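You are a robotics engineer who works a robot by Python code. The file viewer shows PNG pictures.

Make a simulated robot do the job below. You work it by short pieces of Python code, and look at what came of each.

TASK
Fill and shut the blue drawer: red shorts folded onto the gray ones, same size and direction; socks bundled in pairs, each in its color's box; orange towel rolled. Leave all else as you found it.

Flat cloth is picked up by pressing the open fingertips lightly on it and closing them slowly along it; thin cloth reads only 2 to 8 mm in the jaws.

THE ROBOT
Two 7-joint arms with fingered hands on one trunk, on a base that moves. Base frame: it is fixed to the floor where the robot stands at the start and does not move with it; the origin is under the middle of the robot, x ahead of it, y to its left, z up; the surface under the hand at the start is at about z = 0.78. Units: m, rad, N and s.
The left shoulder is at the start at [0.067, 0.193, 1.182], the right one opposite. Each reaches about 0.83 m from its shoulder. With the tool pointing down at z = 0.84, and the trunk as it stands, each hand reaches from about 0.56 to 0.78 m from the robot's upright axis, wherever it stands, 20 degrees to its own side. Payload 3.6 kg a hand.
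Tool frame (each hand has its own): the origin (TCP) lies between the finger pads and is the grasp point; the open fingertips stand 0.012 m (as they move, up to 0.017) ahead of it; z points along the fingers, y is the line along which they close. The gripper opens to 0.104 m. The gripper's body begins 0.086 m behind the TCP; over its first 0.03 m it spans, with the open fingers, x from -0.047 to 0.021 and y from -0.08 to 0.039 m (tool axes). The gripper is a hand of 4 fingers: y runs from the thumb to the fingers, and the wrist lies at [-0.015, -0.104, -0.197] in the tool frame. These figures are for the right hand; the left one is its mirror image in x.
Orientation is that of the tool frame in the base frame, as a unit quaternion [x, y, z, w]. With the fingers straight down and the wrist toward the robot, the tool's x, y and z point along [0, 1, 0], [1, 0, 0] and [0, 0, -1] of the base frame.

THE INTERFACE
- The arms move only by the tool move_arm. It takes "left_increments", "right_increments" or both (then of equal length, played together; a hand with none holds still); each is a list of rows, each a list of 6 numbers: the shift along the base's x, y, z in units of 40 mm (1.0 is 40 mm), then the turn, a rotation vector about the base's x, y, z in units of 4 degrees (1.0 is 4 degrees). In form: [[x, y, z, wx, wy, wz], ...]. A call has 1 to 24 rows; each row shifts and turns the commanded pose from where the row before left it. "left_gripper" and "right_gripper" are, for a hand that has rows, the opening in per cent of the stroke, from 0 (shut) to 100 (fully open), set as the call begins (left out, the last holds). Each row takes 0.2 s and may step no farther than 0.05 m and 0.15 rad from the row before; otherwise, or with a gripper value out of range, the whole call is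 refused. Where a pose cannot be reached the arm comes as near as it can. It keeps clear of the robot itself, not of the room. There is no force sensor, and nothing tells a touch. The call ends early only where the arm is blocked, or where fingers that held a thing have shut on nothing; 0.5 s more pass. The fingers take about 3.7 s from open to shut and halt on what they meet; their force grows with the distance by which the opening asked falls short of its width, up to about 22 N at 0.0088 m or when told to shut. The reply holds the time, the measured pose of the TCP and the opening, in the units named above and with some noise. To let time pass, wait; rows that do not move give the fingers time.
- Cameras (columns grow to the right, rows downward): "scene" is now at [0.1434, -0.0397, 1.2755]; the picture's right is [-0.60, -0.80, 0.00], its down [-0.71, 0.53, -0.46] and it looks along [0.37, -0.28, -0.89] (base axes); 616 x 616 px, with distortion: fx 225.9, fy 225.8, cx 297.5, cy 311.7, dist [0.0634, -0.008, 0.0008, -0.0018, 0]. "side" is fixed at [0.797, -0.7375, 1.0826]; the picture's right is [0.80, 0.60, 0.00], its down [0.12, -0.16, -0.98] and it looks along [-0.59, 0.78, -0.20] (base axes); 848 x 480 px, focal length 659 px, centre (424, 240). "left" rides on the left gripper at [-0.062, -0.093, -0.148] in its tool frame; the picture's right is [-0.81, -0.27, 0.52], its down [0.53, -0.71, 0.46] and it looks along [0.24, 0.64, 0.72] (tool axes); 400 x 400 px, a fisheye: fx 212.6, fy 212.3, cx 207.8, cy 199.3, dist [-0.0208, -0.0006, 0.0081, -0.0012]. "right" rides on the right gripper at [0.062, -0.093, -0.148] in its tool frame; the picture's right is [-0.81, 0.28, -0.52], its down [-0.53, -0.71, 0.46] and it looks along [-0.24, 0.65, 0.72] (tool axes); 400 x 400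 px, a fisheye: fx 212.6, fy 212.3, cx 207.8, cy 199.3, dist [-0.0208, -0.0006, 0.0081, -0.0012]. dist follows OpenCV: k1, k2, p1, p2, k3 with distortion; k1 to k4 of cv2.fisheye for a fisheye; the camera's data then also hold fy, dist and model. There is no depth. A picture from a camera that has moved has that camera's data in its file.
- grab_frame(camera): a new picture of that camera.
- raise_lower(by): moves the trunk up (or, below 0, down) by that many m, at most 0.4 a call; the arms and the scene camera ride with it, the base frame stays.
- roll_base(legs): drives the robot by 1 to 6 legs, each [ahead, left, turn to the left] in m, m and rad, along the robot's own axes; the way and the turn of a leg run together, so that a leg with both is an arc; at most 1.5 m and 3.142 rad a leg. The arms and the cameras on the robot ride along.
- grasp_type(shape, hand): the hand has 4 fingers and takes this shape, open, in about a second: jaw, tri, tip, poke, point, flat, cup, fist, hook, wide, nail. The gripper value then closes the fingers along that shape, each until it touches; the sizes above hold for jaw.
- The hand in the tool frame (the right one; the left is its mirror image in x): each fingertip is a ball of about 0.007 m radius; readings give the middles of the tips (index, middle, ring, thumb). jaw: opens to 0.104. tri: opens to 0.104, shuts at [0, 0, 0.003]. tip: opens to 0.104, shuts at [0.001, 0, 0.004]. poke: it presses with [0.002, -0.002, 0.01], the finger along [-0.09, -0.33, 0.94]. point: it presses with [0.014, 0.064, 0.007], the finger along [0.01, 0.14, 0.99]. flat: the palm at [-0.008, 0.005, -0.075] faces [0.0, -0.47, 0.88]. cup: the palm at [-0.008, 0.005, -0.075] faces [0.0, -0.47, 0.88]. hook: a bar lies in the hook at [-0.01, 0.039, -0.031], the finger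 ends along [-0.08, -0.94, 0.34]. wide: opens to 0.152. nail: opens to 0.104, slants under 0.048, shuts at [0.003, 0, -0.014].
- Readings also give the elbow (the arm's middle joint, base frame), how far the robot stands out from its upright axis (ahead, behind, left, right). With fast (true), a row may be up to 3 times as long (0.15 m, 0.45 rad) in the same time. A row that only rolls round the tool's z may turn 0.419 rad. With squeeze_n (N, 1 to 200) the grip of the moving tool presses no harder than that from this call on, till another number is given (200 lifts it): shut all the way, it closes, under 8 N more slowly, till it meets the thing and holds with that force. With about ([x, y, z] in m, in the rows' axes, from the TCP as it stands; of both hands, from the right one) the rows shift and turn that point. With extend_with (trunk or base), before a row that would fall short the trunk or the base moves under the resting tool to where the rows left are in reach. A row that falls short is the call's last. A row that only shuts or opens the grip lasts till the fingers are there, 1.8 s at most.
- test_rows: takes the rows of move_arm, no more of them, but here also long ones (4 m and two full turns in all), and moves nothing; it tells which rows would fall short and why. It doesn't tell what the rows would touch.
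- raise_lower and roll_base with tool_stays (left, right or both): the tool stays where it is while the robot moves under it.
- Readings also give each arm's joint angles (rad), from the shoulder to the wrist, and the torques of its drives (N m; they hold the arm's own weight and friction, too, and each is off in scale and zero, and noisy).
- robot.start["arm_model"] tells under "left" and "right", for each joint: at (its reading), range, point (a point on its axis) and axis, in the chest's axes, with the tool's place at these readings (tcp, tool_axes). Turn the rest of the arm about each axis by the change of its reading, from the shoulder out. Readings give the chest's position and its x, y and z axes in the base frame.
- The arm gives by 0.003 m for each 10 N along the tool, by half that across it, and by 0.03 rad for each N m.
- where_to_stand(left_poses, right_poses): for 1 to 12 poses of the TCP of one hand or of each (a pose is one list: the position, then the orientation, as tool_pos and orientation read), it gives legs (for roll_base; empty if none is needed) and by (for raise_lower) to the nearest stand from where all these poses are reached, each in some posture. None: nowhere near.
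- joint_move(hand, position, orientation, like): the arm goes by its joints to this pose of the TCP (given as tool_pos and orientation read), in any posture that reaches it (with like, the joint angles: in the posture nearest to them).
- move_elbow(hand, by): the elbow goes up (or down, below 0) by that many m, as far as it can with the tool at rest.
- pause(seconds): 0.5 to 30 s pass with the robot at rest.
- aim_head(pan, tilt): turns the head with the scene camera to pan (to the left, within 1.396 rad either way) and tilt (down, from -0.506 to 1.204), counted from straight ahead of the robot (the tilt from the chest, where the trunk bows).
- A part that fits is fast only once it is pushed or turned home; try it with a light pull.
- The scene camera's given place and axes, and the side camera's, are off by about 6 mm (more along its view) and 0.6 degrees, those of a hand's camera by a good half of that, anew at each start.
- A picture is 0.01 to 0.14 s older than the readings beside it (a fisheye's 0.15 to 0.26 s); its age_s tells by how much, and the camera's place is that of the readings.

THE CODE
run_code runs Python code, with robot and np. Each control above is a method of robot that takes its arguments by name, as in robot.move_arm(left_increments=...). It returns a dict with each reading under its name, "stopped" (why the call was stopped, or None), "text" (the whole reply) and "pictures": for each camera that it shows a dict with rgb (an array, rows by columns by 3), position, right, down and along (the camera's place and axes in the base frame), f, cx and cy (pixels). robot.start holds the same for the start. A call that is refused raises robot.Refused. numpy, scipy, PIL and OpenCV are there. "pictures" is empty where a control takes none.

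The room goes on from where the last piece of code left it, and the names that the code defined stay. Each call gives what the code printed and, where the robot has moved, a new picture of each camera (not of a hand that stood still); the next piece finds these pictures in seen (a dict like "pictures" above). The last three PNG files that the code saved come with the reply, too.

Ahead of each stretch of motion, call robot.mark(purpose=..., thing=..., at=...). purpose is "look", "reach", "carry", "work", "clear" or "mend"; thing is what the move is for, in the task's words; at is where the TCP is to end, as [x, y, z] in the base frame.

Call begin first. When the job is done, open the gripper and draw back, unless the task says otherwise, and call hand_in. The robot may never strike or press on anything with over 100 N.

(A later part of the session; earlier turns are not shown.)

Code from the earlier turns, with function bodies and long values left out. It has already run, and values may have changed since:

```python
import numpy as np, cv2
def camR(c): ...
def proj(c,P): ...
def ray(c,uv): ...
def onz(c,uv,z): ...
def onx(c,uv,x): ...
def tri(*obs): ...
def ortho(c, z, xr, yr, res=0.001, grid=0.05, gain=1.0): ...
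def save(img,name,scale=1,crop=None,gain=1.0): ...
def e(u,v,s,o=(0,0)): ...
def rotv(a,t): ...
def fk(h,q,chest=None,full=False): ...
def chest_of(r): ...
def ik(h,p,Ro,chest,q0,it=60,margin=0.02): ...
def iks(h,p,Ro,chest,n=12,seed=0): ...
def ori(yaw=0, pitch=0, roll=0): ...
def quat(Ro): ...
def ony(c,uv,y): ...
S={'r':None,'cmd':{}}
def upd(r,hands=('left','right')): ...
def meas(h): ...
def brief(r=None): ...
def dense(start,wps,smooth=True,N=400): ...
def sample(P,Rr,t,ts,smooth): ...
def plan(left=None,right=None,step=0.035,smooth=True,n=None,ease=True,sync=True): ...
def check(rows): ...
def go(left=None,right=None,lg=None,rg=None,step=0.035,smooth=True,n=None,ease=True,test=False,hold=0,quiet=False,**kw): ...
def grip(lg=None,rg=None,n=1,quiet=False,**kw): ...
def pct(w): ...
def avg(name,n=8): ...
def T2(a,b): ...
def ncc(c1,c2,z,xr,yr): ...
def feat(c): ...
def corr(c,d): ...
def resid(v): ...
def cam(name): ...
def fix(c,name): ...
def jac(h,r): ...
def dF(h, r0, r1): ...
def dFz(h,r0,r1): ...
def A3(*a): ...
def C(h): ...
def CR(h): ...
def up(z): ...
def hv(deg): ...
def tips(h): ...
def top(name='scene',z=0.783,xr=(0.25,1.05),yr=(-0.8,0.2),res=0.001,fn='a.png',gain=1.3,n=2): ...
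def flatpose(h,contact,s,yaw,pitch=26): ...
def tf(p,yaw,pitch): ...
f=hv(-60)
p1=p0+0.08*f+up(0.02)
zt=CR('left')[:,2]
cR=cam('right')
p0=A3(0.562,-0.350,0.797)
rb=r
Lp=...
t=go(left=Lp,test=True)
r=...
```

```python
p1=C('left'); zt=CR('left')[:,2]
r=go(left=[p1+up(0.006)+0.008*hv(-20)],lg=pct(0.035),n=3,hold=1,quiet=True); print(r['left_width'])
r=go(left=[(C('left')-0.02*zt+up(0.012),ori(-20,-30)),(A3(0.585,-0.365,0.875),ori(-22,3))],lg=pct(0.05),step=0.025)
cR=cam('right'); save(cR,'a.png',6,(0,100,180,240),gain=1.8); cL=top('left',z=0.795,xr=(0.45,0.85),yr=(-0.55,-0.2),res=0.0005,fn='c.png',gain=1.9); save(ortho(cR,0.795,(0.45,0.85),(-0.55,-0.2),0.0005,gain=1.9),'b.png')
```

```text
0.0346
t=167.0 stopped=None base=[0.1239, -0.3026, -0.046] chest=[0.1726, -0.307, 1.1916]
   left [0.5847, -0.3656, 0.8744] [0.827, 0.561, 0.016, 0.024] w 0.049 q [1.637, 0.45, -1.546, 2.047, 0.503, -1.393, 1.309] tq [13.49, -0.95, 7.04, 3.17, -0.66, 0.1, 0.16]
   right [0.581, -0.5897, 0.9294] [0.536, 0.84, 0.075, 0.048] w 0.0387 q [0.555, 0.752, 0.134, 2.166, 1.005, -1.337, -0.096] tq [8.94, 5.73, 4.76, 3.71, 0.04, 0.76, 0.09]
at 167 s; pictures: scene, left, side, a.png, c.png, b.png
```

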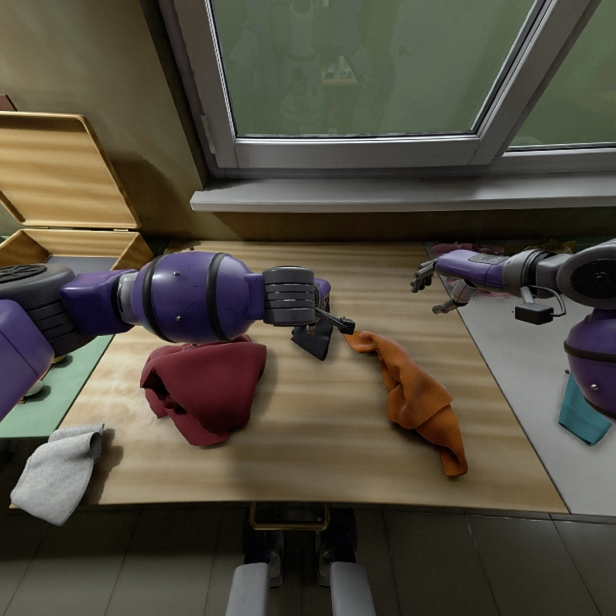

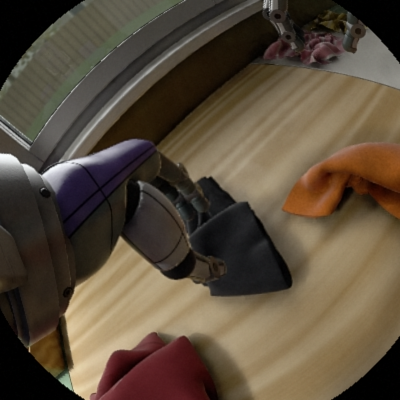

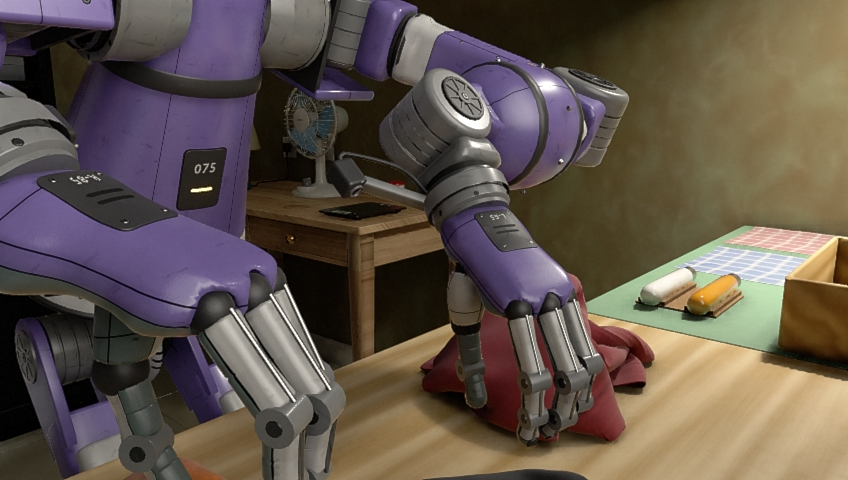

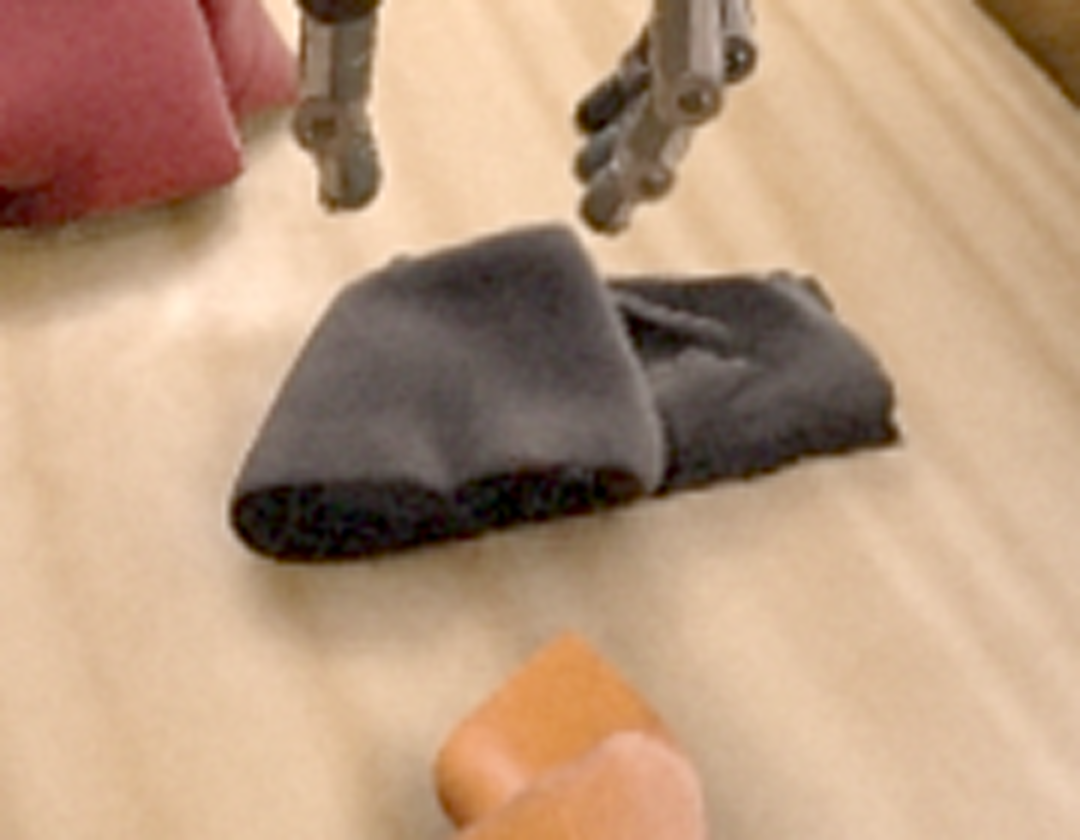

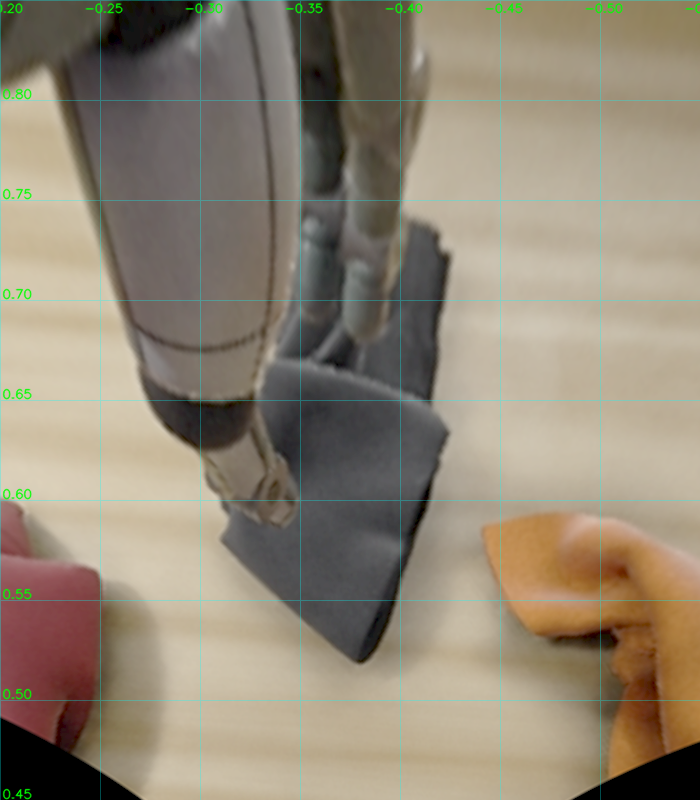

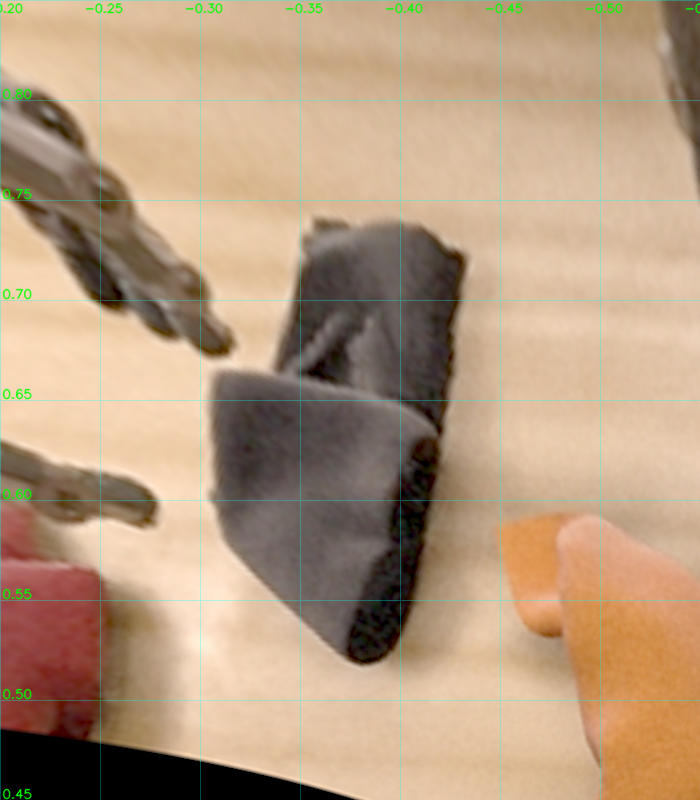

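```python
robot.mark(purpose="work",thing="black socks",at=[0.628,-0.373,0.824])
p0=A3(0.556,-0.360,0.7975)
r=go(left=[(p0+up(0.045),ori(-25,10)),(p0+up(0.025),ori(-25,10))],lg=pct(0.04),n=4,quiet=True); rb=r; print(r['left_width'])
r=go(left=[p0],n=2,quiet=True); print(dFz('left',rb,r),meas('left')[0],tips('left'))
r=grip(lg=0,quiet=True); print(r['left_width'],dFz('left',rb,r))
Lp=[(A3(0.552,-0.358,0.82),ori(-22,4)),(A3(0.567,-0.36,0.843),ori(-17,-8)),(A3(0.602,-0.367,0.843),ori(-13,-22)),(A3(0.628,-0.372,0.824),ori(-11,-34))]
t=go(left=Lp,test=True)
if 'every row' in t['text']:
    r=go(left=Lp,step=0.02,quiet=True)
    save(cam('right'),'c.png',6,(0,100,180,240),gain=1.8)
    p1=C('left')
    r=go(left=[p1+A3(0.008,-0.001,0.003)],lg=pct(0.036),n=3,hold=1,quiet=True); print(r['left_width'])
    r=go(left=[(C('left')+up(0.025),ori(-11,-24)),(A3(0.615,-0.37,0.875),ori(-11,3))],lg=pct(0.045),step=0.025)
    cR=cam('right'); save(cR,'a.png',6,(0,100,180,240),gain=1.8); cL=cam('left')
    save(np.hstack([ortho(c_,0.8,(0.5,0.8),(-0.5,-0.25),0.0005,gain=1.9) for c_ in (cL,cR)]),'b.png')
```

```text
0.0403
2.6 [ 0.5567 -0.3613  0.7988] [[ 0.579  -0.3779  0.7998]
 [ 0.5862 -0.3636  0.7999]
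 [ 0.5938 -0.3478  0.8043]
 [ 0.5323 -0.3502  0.7909]]
0.0 5.3
rows 7 every row is in reach
left fingertips at the last pose, as now bent (base frame): [[0.629, -0.379, 0.817], [0.631, -0.363, 0.818], [0.634, -0.346, 0.824], [0.617, -0.371, 0.826]]
0.0349
t=178.5 stopped=None base=[0.1239, -0.3026, -0.046] chest=[0.1728, -0.3071, 1.1912]
   left [0.6157, -0.3709, 0.8747] [0.772, 0.635, 0.016, 0.023] w 0.0429 q [1.662, 0.367, -1.541, 1.918, 0.506, -1.47, 1.428] tq [14.21, -0.56, 7.2, 2.99, -0.68, 0.17, 0.14]
   right [0.581, -0.5899, 0.9294] [0.536, 0.84, 0.075, 0.048] w 0.0387 q [0.555, 0.752, 0.134, 2.168, 1.005, -1.339, -0.096] tq [8.77, 5.75, 5.03, 3.61, 0.06, 0.83, 0.02]
at 179 s; pictures: scene, left, side, c.png, a.png, b.png
```

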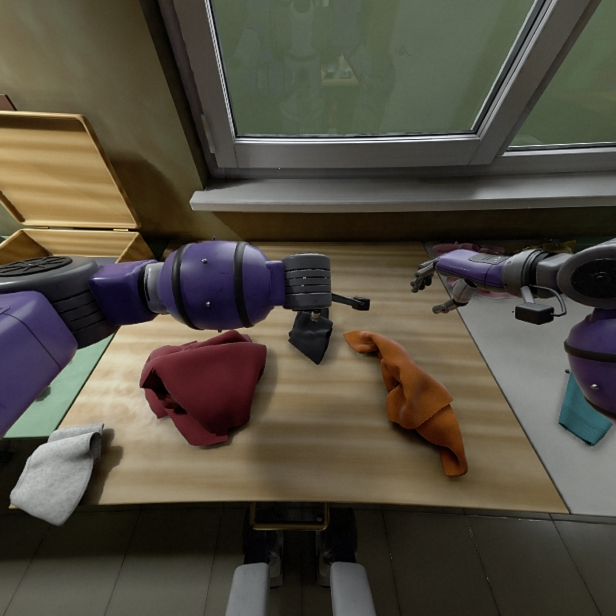

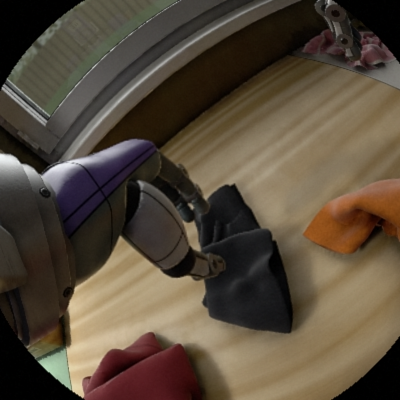

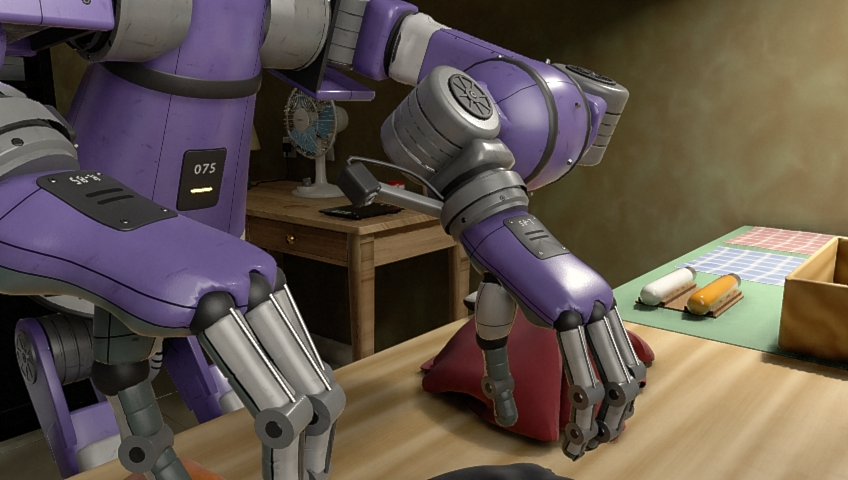

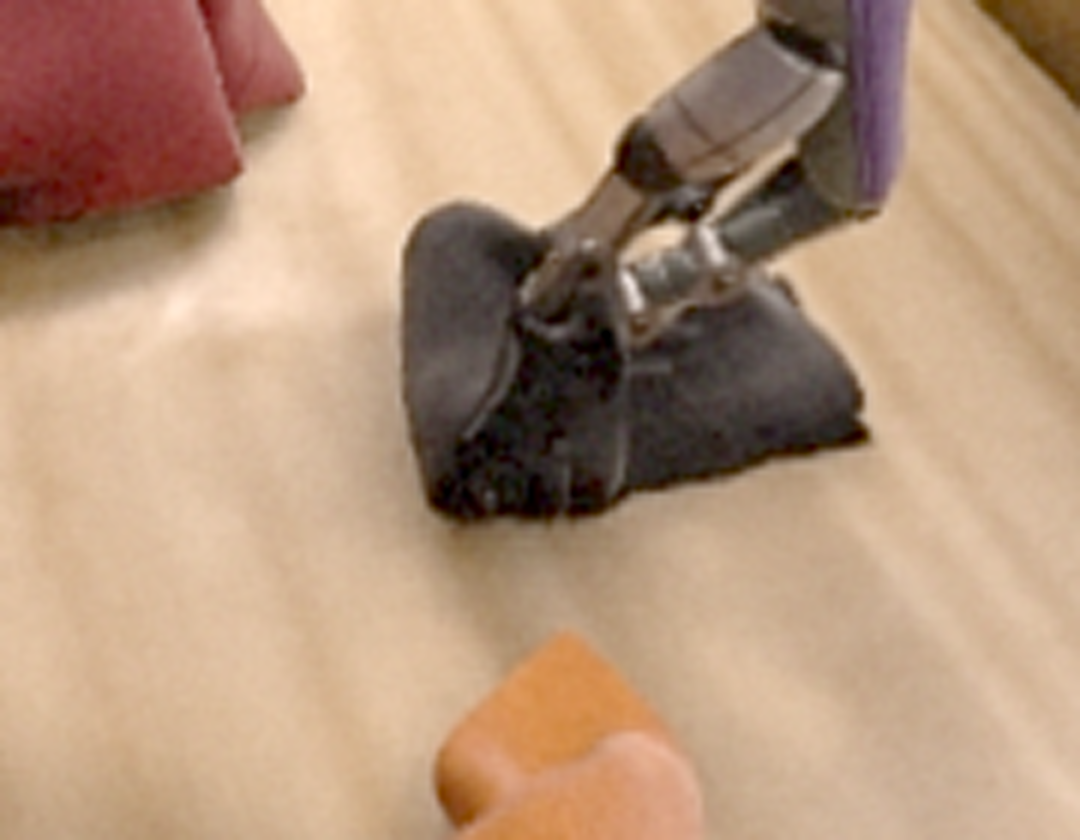

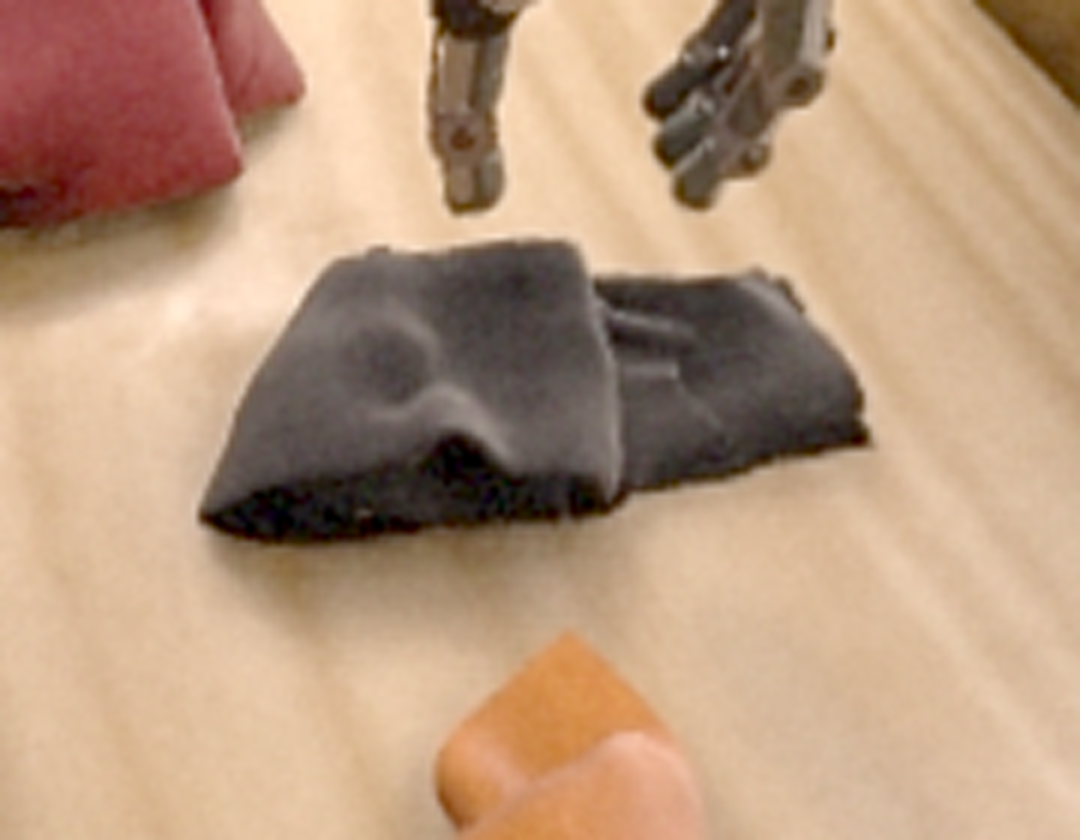

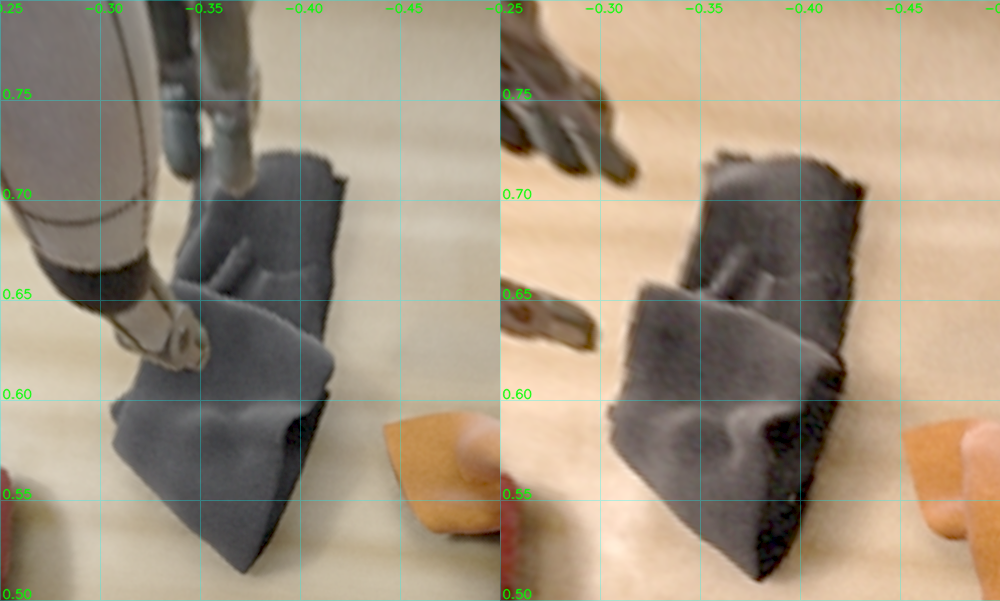

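```python
robot.mark(purpose="mend",thing="black socks",at=[0.668,-0.378,0.826])
p0=A3(0.553,-0.358,0.797)
r=go(left=[(p0+A3(0.01,0,0.05),ori(-25,9)),(p0+up(0.025),ori(-27,10))],lg=pct(0.042),step=0.03,quiet=True); rb=r
r=go(left=[p0],n=2,quiet=True); print(dFz('left',rb,r),meas('left')[0])
r=grip(lg=0,quiet=True); print(r['left_width'],dFz('left',rb,r))
Lp=[(A3(0.525,-0.353,0.82),ori(-24,5)),(A3(0.535,-0.354,0.858),ori(-20,-4)),(A3(0.605,-0.368,0.866),ori(-14,-16)),(A3(0.668,-0.379,0.828),ori(-11,-26))]
t=go(left=Lp,test=True)
if 'every row' in t['text']:
    r=go(left=Lp,step=0.022,quiet=True)
    cR=cam('right'); save(cR,'a.png',6,(0,100,180,240),gain=1.8); cL=cam('left')
    save(np.hstack([ortho(c_,0.8,(0.5,0.8),(-0.5,-0.25),0.0005,gain=1.9) for c_ in (cL,cR)]),'b.png')
```

```text
3.0 [ 0.5537 -0.3591  0.7984]
0.0051 9.2
rows 7 every row is in reach
left fingertips at the last pose, as now bent (base frame): [[0.676, -0.387, 0.819], [0.68, -0.371, 0.819], [0.679, -0.353, 0.825], [0.659, -0.379, 0.829]]
at 185 s; pictures: scene, left, side, a.png, b.png
```

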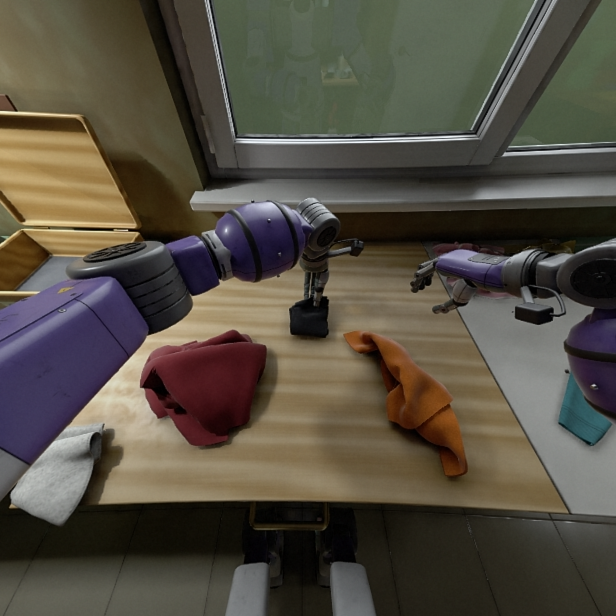

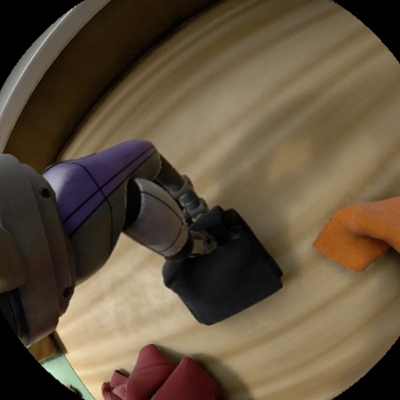

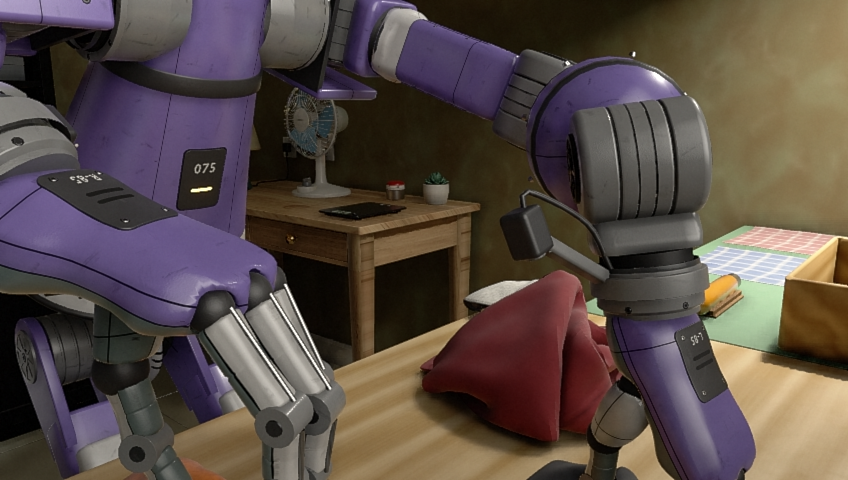

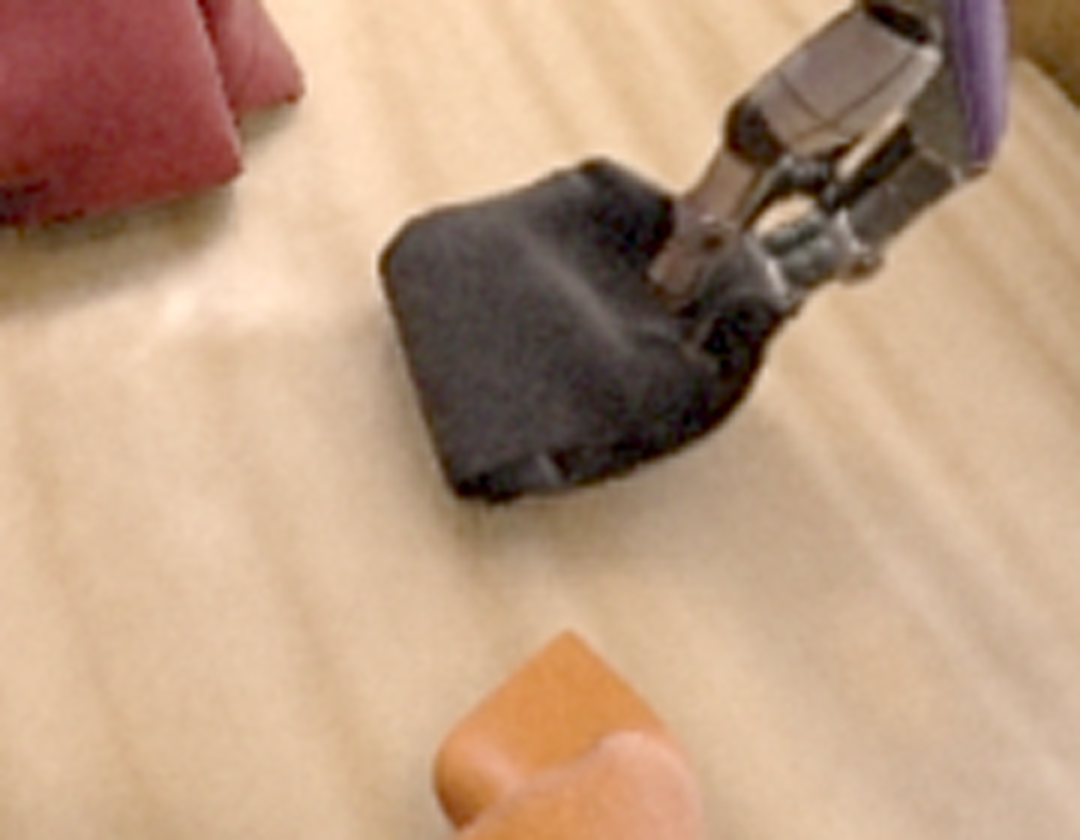

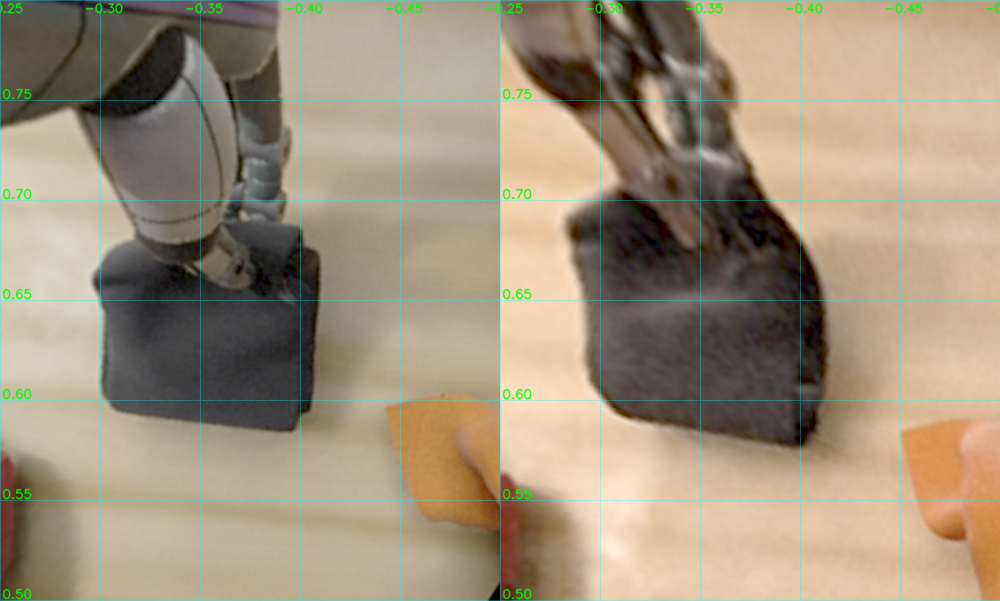

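```python
p1=C('left')
r=go(left=[p1+A3(0.004,-0.001,0.0)],lg=pct(0.036),n=2,hold=2,quiet=True); print(r['left_width'])
robot.mark(purpose="reach",thing="black sock bundle",at=[0.645,-0.355,0.794])
r=go(left=[(C('left')+up(0.025),ori(-10,-16)),(A3(0.648,-0.36,0.862),ori(-7,2))],lg=100,n=7,hold=3)
cR=cam('right'); save(cR,'a.png',6,(0,100,180,240),gain=1.8); cL=cam('left')
save(np.hstack([ortho(c_,0.8,(0.5,0.8),(-0.5,-0.25),0.0005,gain=1.9) for c_ in (cL,cR)]),'b.png')
```

```text
0.0358
t=188.6 stopped=None base=[0.1239, -0.3026, -0.046] chest=[0.1728, -0.3071, 1.1913]
   left [0.6487, -0.361, 0.8619] [0.749, 0.662, 0.012, 0.016] w 0.0966 q [1.688, 0.358, -1.567, 1.787, 0.543, -1.4, 1.438] tq [15.51, -1.27, 7.37, 2.73, -0.64, 0.07, 0.15]
   right [0.5811, -0.5898, 0.9294] [0.536, 0.84, 0.075, 0.048] w 0.0387 q [0.555, 0.752, 0.134, 2.168, 1.005, -1.337, -0.096] tq [9.02, 5.86, 5.03, 3.76, 0.08, 0.81, 0.05]
at 189 s; pictures: scene, left, side, a.png, b.png
```

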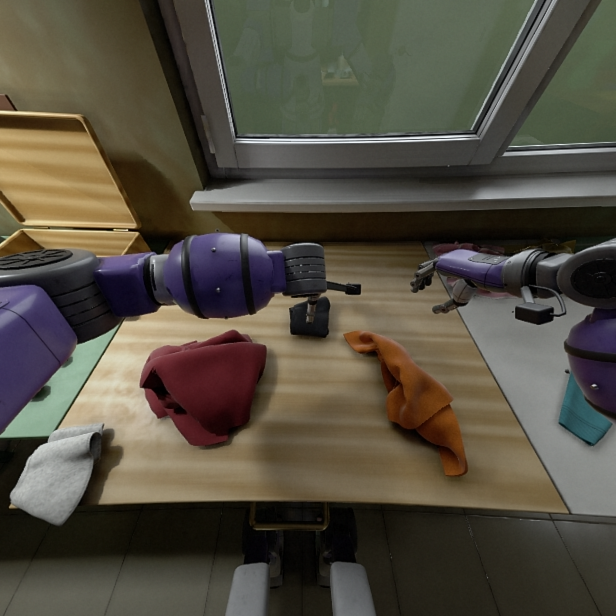

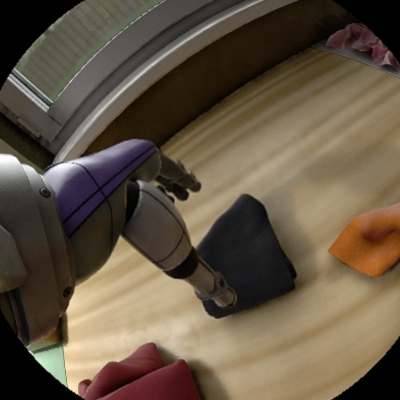

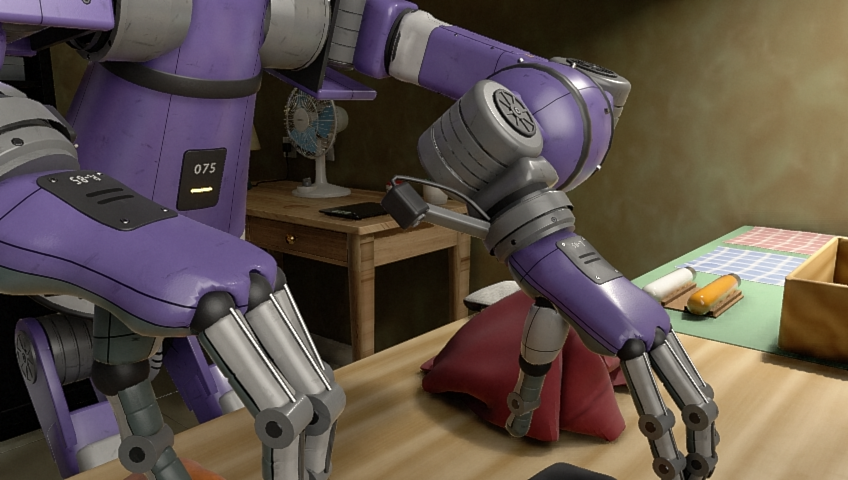

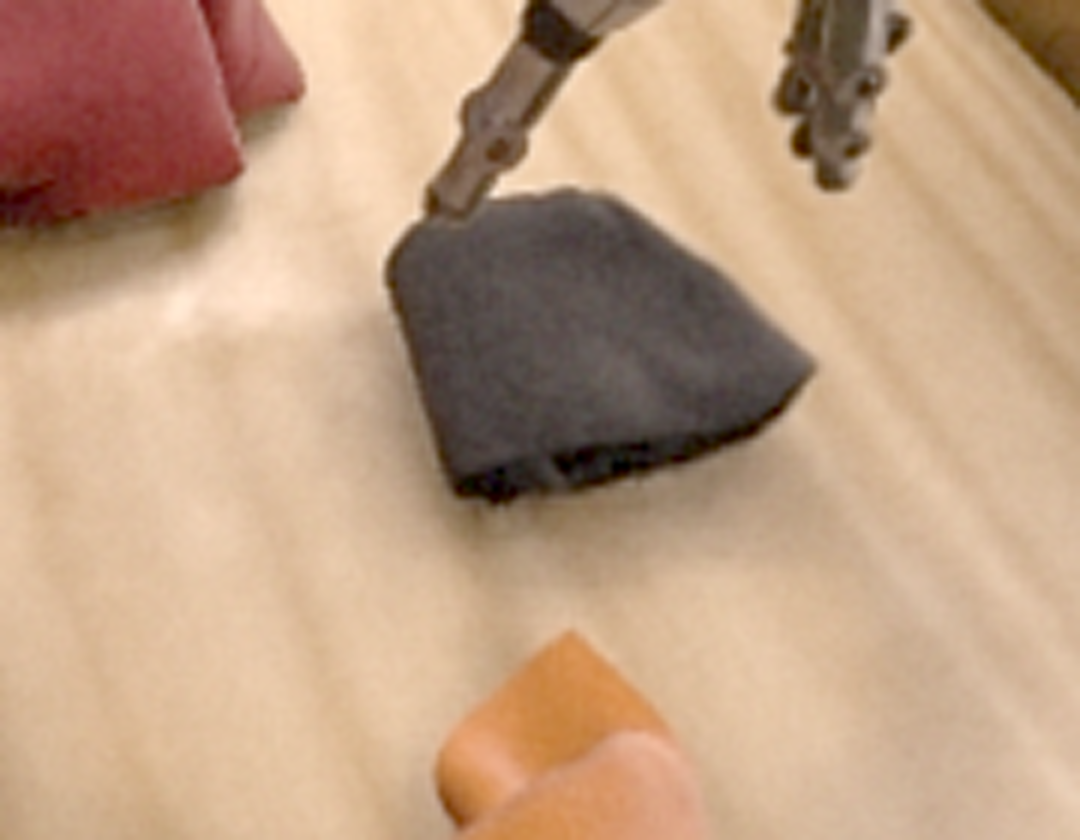

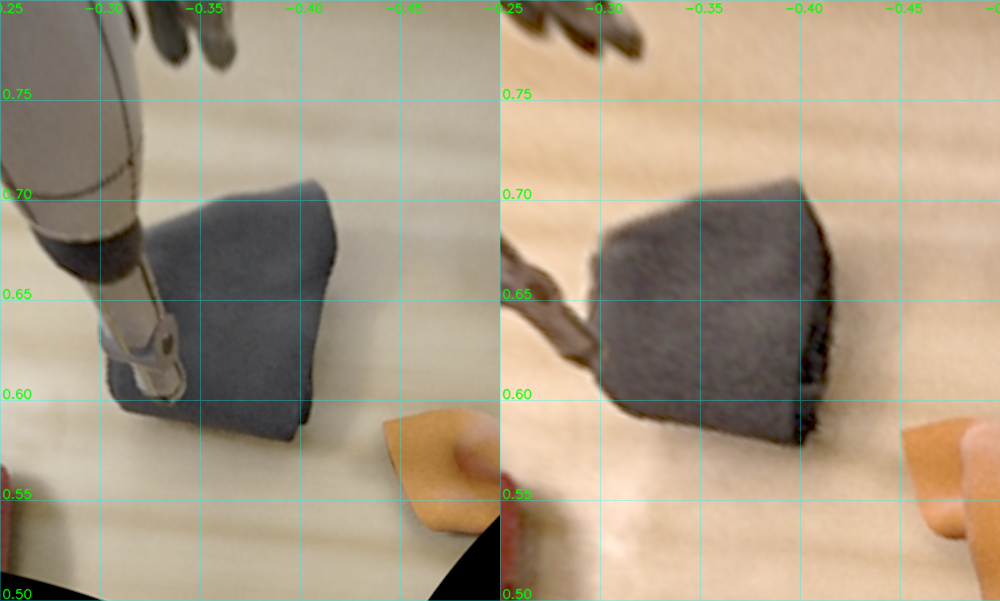

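```python
pg=A3(0.641,-0.358,0.7935); rb=S['r']
r=go(left=[(pg+up(0.035),ori(-3,2)),pg],step=0.02,quiet=True); print(dFz('left',rb,r))
r=grip(lg=pct(0.033),squeeze_n=5,quiet=True); print(r['left_width'])
robot.mark(purpose="carry",thing="black sock bundle",at=[0.485,0.098,0.799])
r=go(left=[pg+up(0.06)],step=0.025,quiet=True); print(r['left_width'])
save(cam('right'),'a.png',6,(0,80,180,220),gain=1.8); save(cam('left'),'b.png',2,gain=1.8)
```

```text
0.8
0.031
0.0298
at 196 s; pictures: scene, left, side, a.png, b.png
```

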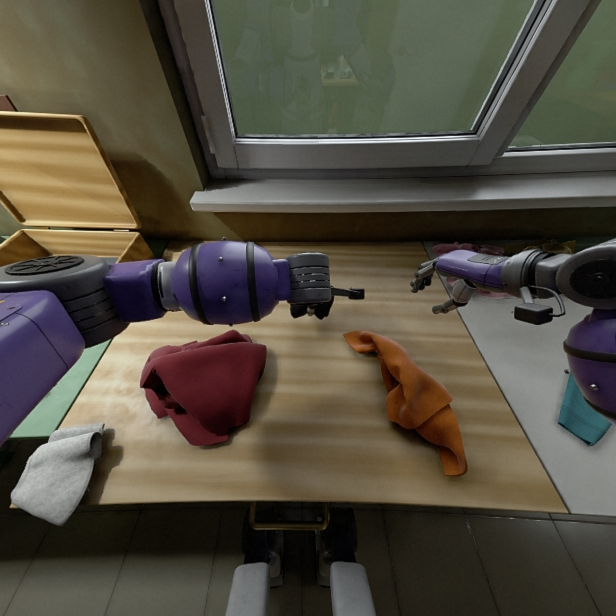

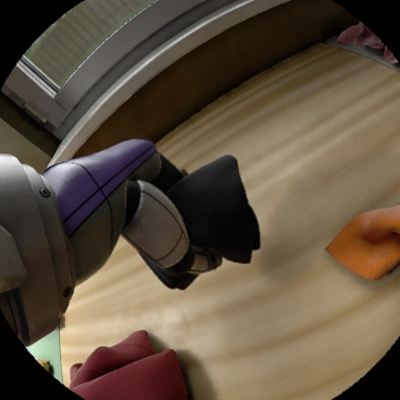

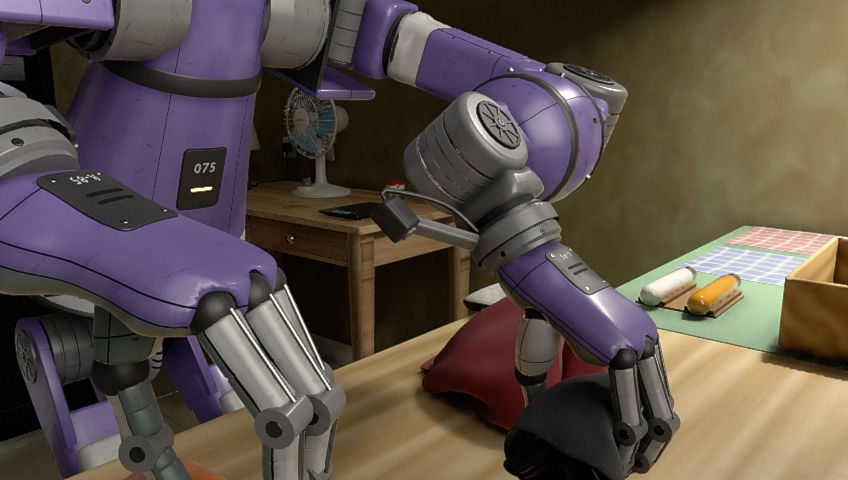

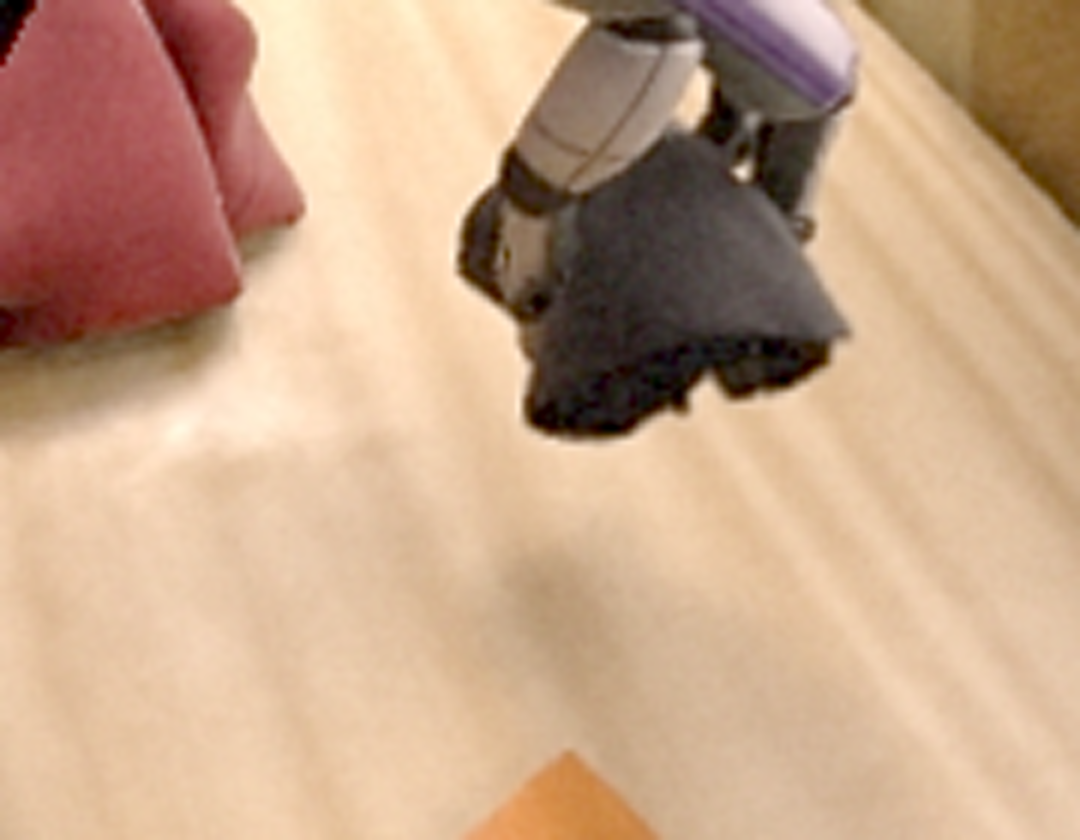

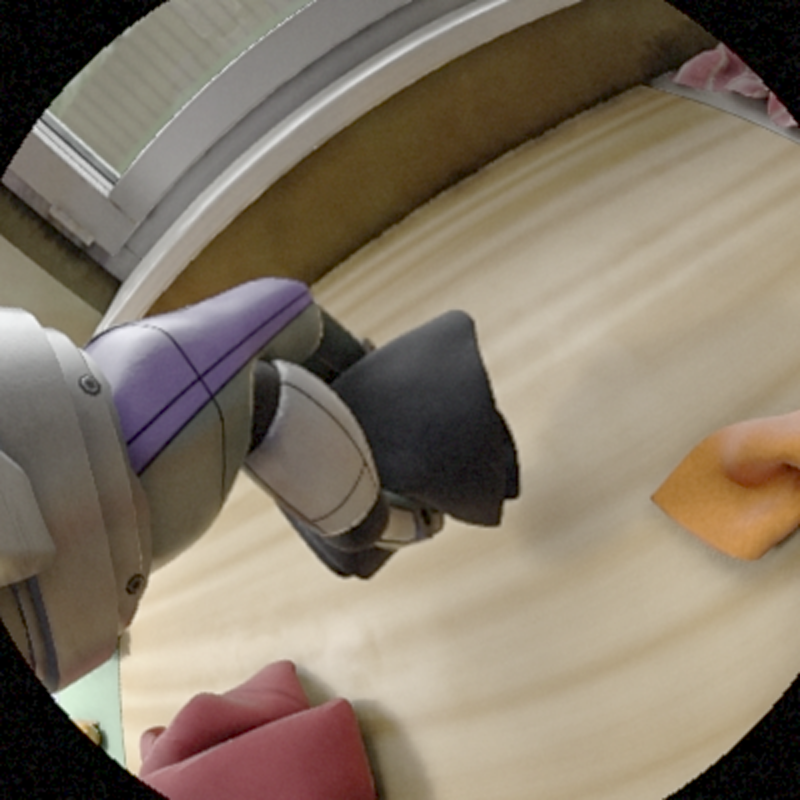

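```python
Lp=[(A3(0.65,-0.17,0.935),ori(-8,2)),(A3(0.58,0.06,0.905),ori(-8,2)),(A3(0.50,0.098,0.835),ori(-4,2)),(A3(0.493,0.098,0.798),ori(-3,2))]
t=go(left=Lp,test=True)
if 'every row' in t['text']:
    r=go(left=Lp,step=0.035)
    robot.mark(purpose="clear",thing="black sock bundle",at=[0.51,0.10,0.88])
    r=grip(lg=pct(0.085),quiet=True); print(r['left_width'])
    r=go(left=[A3(0.495,0.098,0.84),(A3(0.515,0.10,0.885),ori(-8,-4))],step=0.025)
    c=avg('scene',3); save(ortho(c,0.80,(0.24,0.65),(-0.1,0.25),0.0005,gain=1.4),'a.png')
    save(c,'b.png',6,(330,310,490,490),gain=1.3); cR=avg('right',3); save(cR,'c.png',5,(0,190,180,400),gain=1.1)
```

```text
rows 18 every row is in reach
left fingertips at the last pose, as now bent (base frame): [[0.512, 0.09, 0.794], [0.516, 0.107, 0.795], [0.51, 0.124, 0.798], [0.47, 0.098, 0.794]]
t=200.2 stopped=None base=[0.1239, -0.3026, -0.046] chest=[0.1727, -0.3072, 1.1916]
   left [0.4941, 0.0971, 0.7984] [0.726, 0.687, 0.013, 0.012] w 0.0298 q [1.705, 1.761, -2.004, 2.086, 0.361, -0.372, 1.147] tq [3.3, 3.83, 6.06, 1.71, -0.2, 0.3, 0.16]
   right [0.5811, -0.5899, 0.9295] [0.536, 0.84, 0.075, 0.049] w 0.0387 q [0.555, 0.756, 0.133, 2.168, 1.005, -1.335, -0.094] tq [8.49, 5.67, 5.11, 3.49, 0.08, 0.84, 0.02]
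0.0858
t=202.5 stopped=None base=[0.1239, -0.3026, -0.046] chest=[0.1726, -0.3071, 1.1919]
   left [0.5158, 0.0992, 0.8849] [0.755, 0.655, -0.022, -0.027] w 0.0858 q [1.529, 1.819, -1.487, 2.115, 1.227, -0.604, 0.386] tq [4.64, 6.48, 6.51, 1.4, -0.23, 0.61, 0.23]
   right [0.5811, -0.5898, 0.9294] [0.536, 0.84, 0.075, 0.049] w 0.0387 q [0.553, 0.754, 0.133, 2.166, 1.005, -1.333, -0.094] tq [8.52, 5.61, 5.18, 3.58, 0.11, 0.84, 0.02]
at 202 s; pictures: scene, left, side, a.png, b.png, c.png
```

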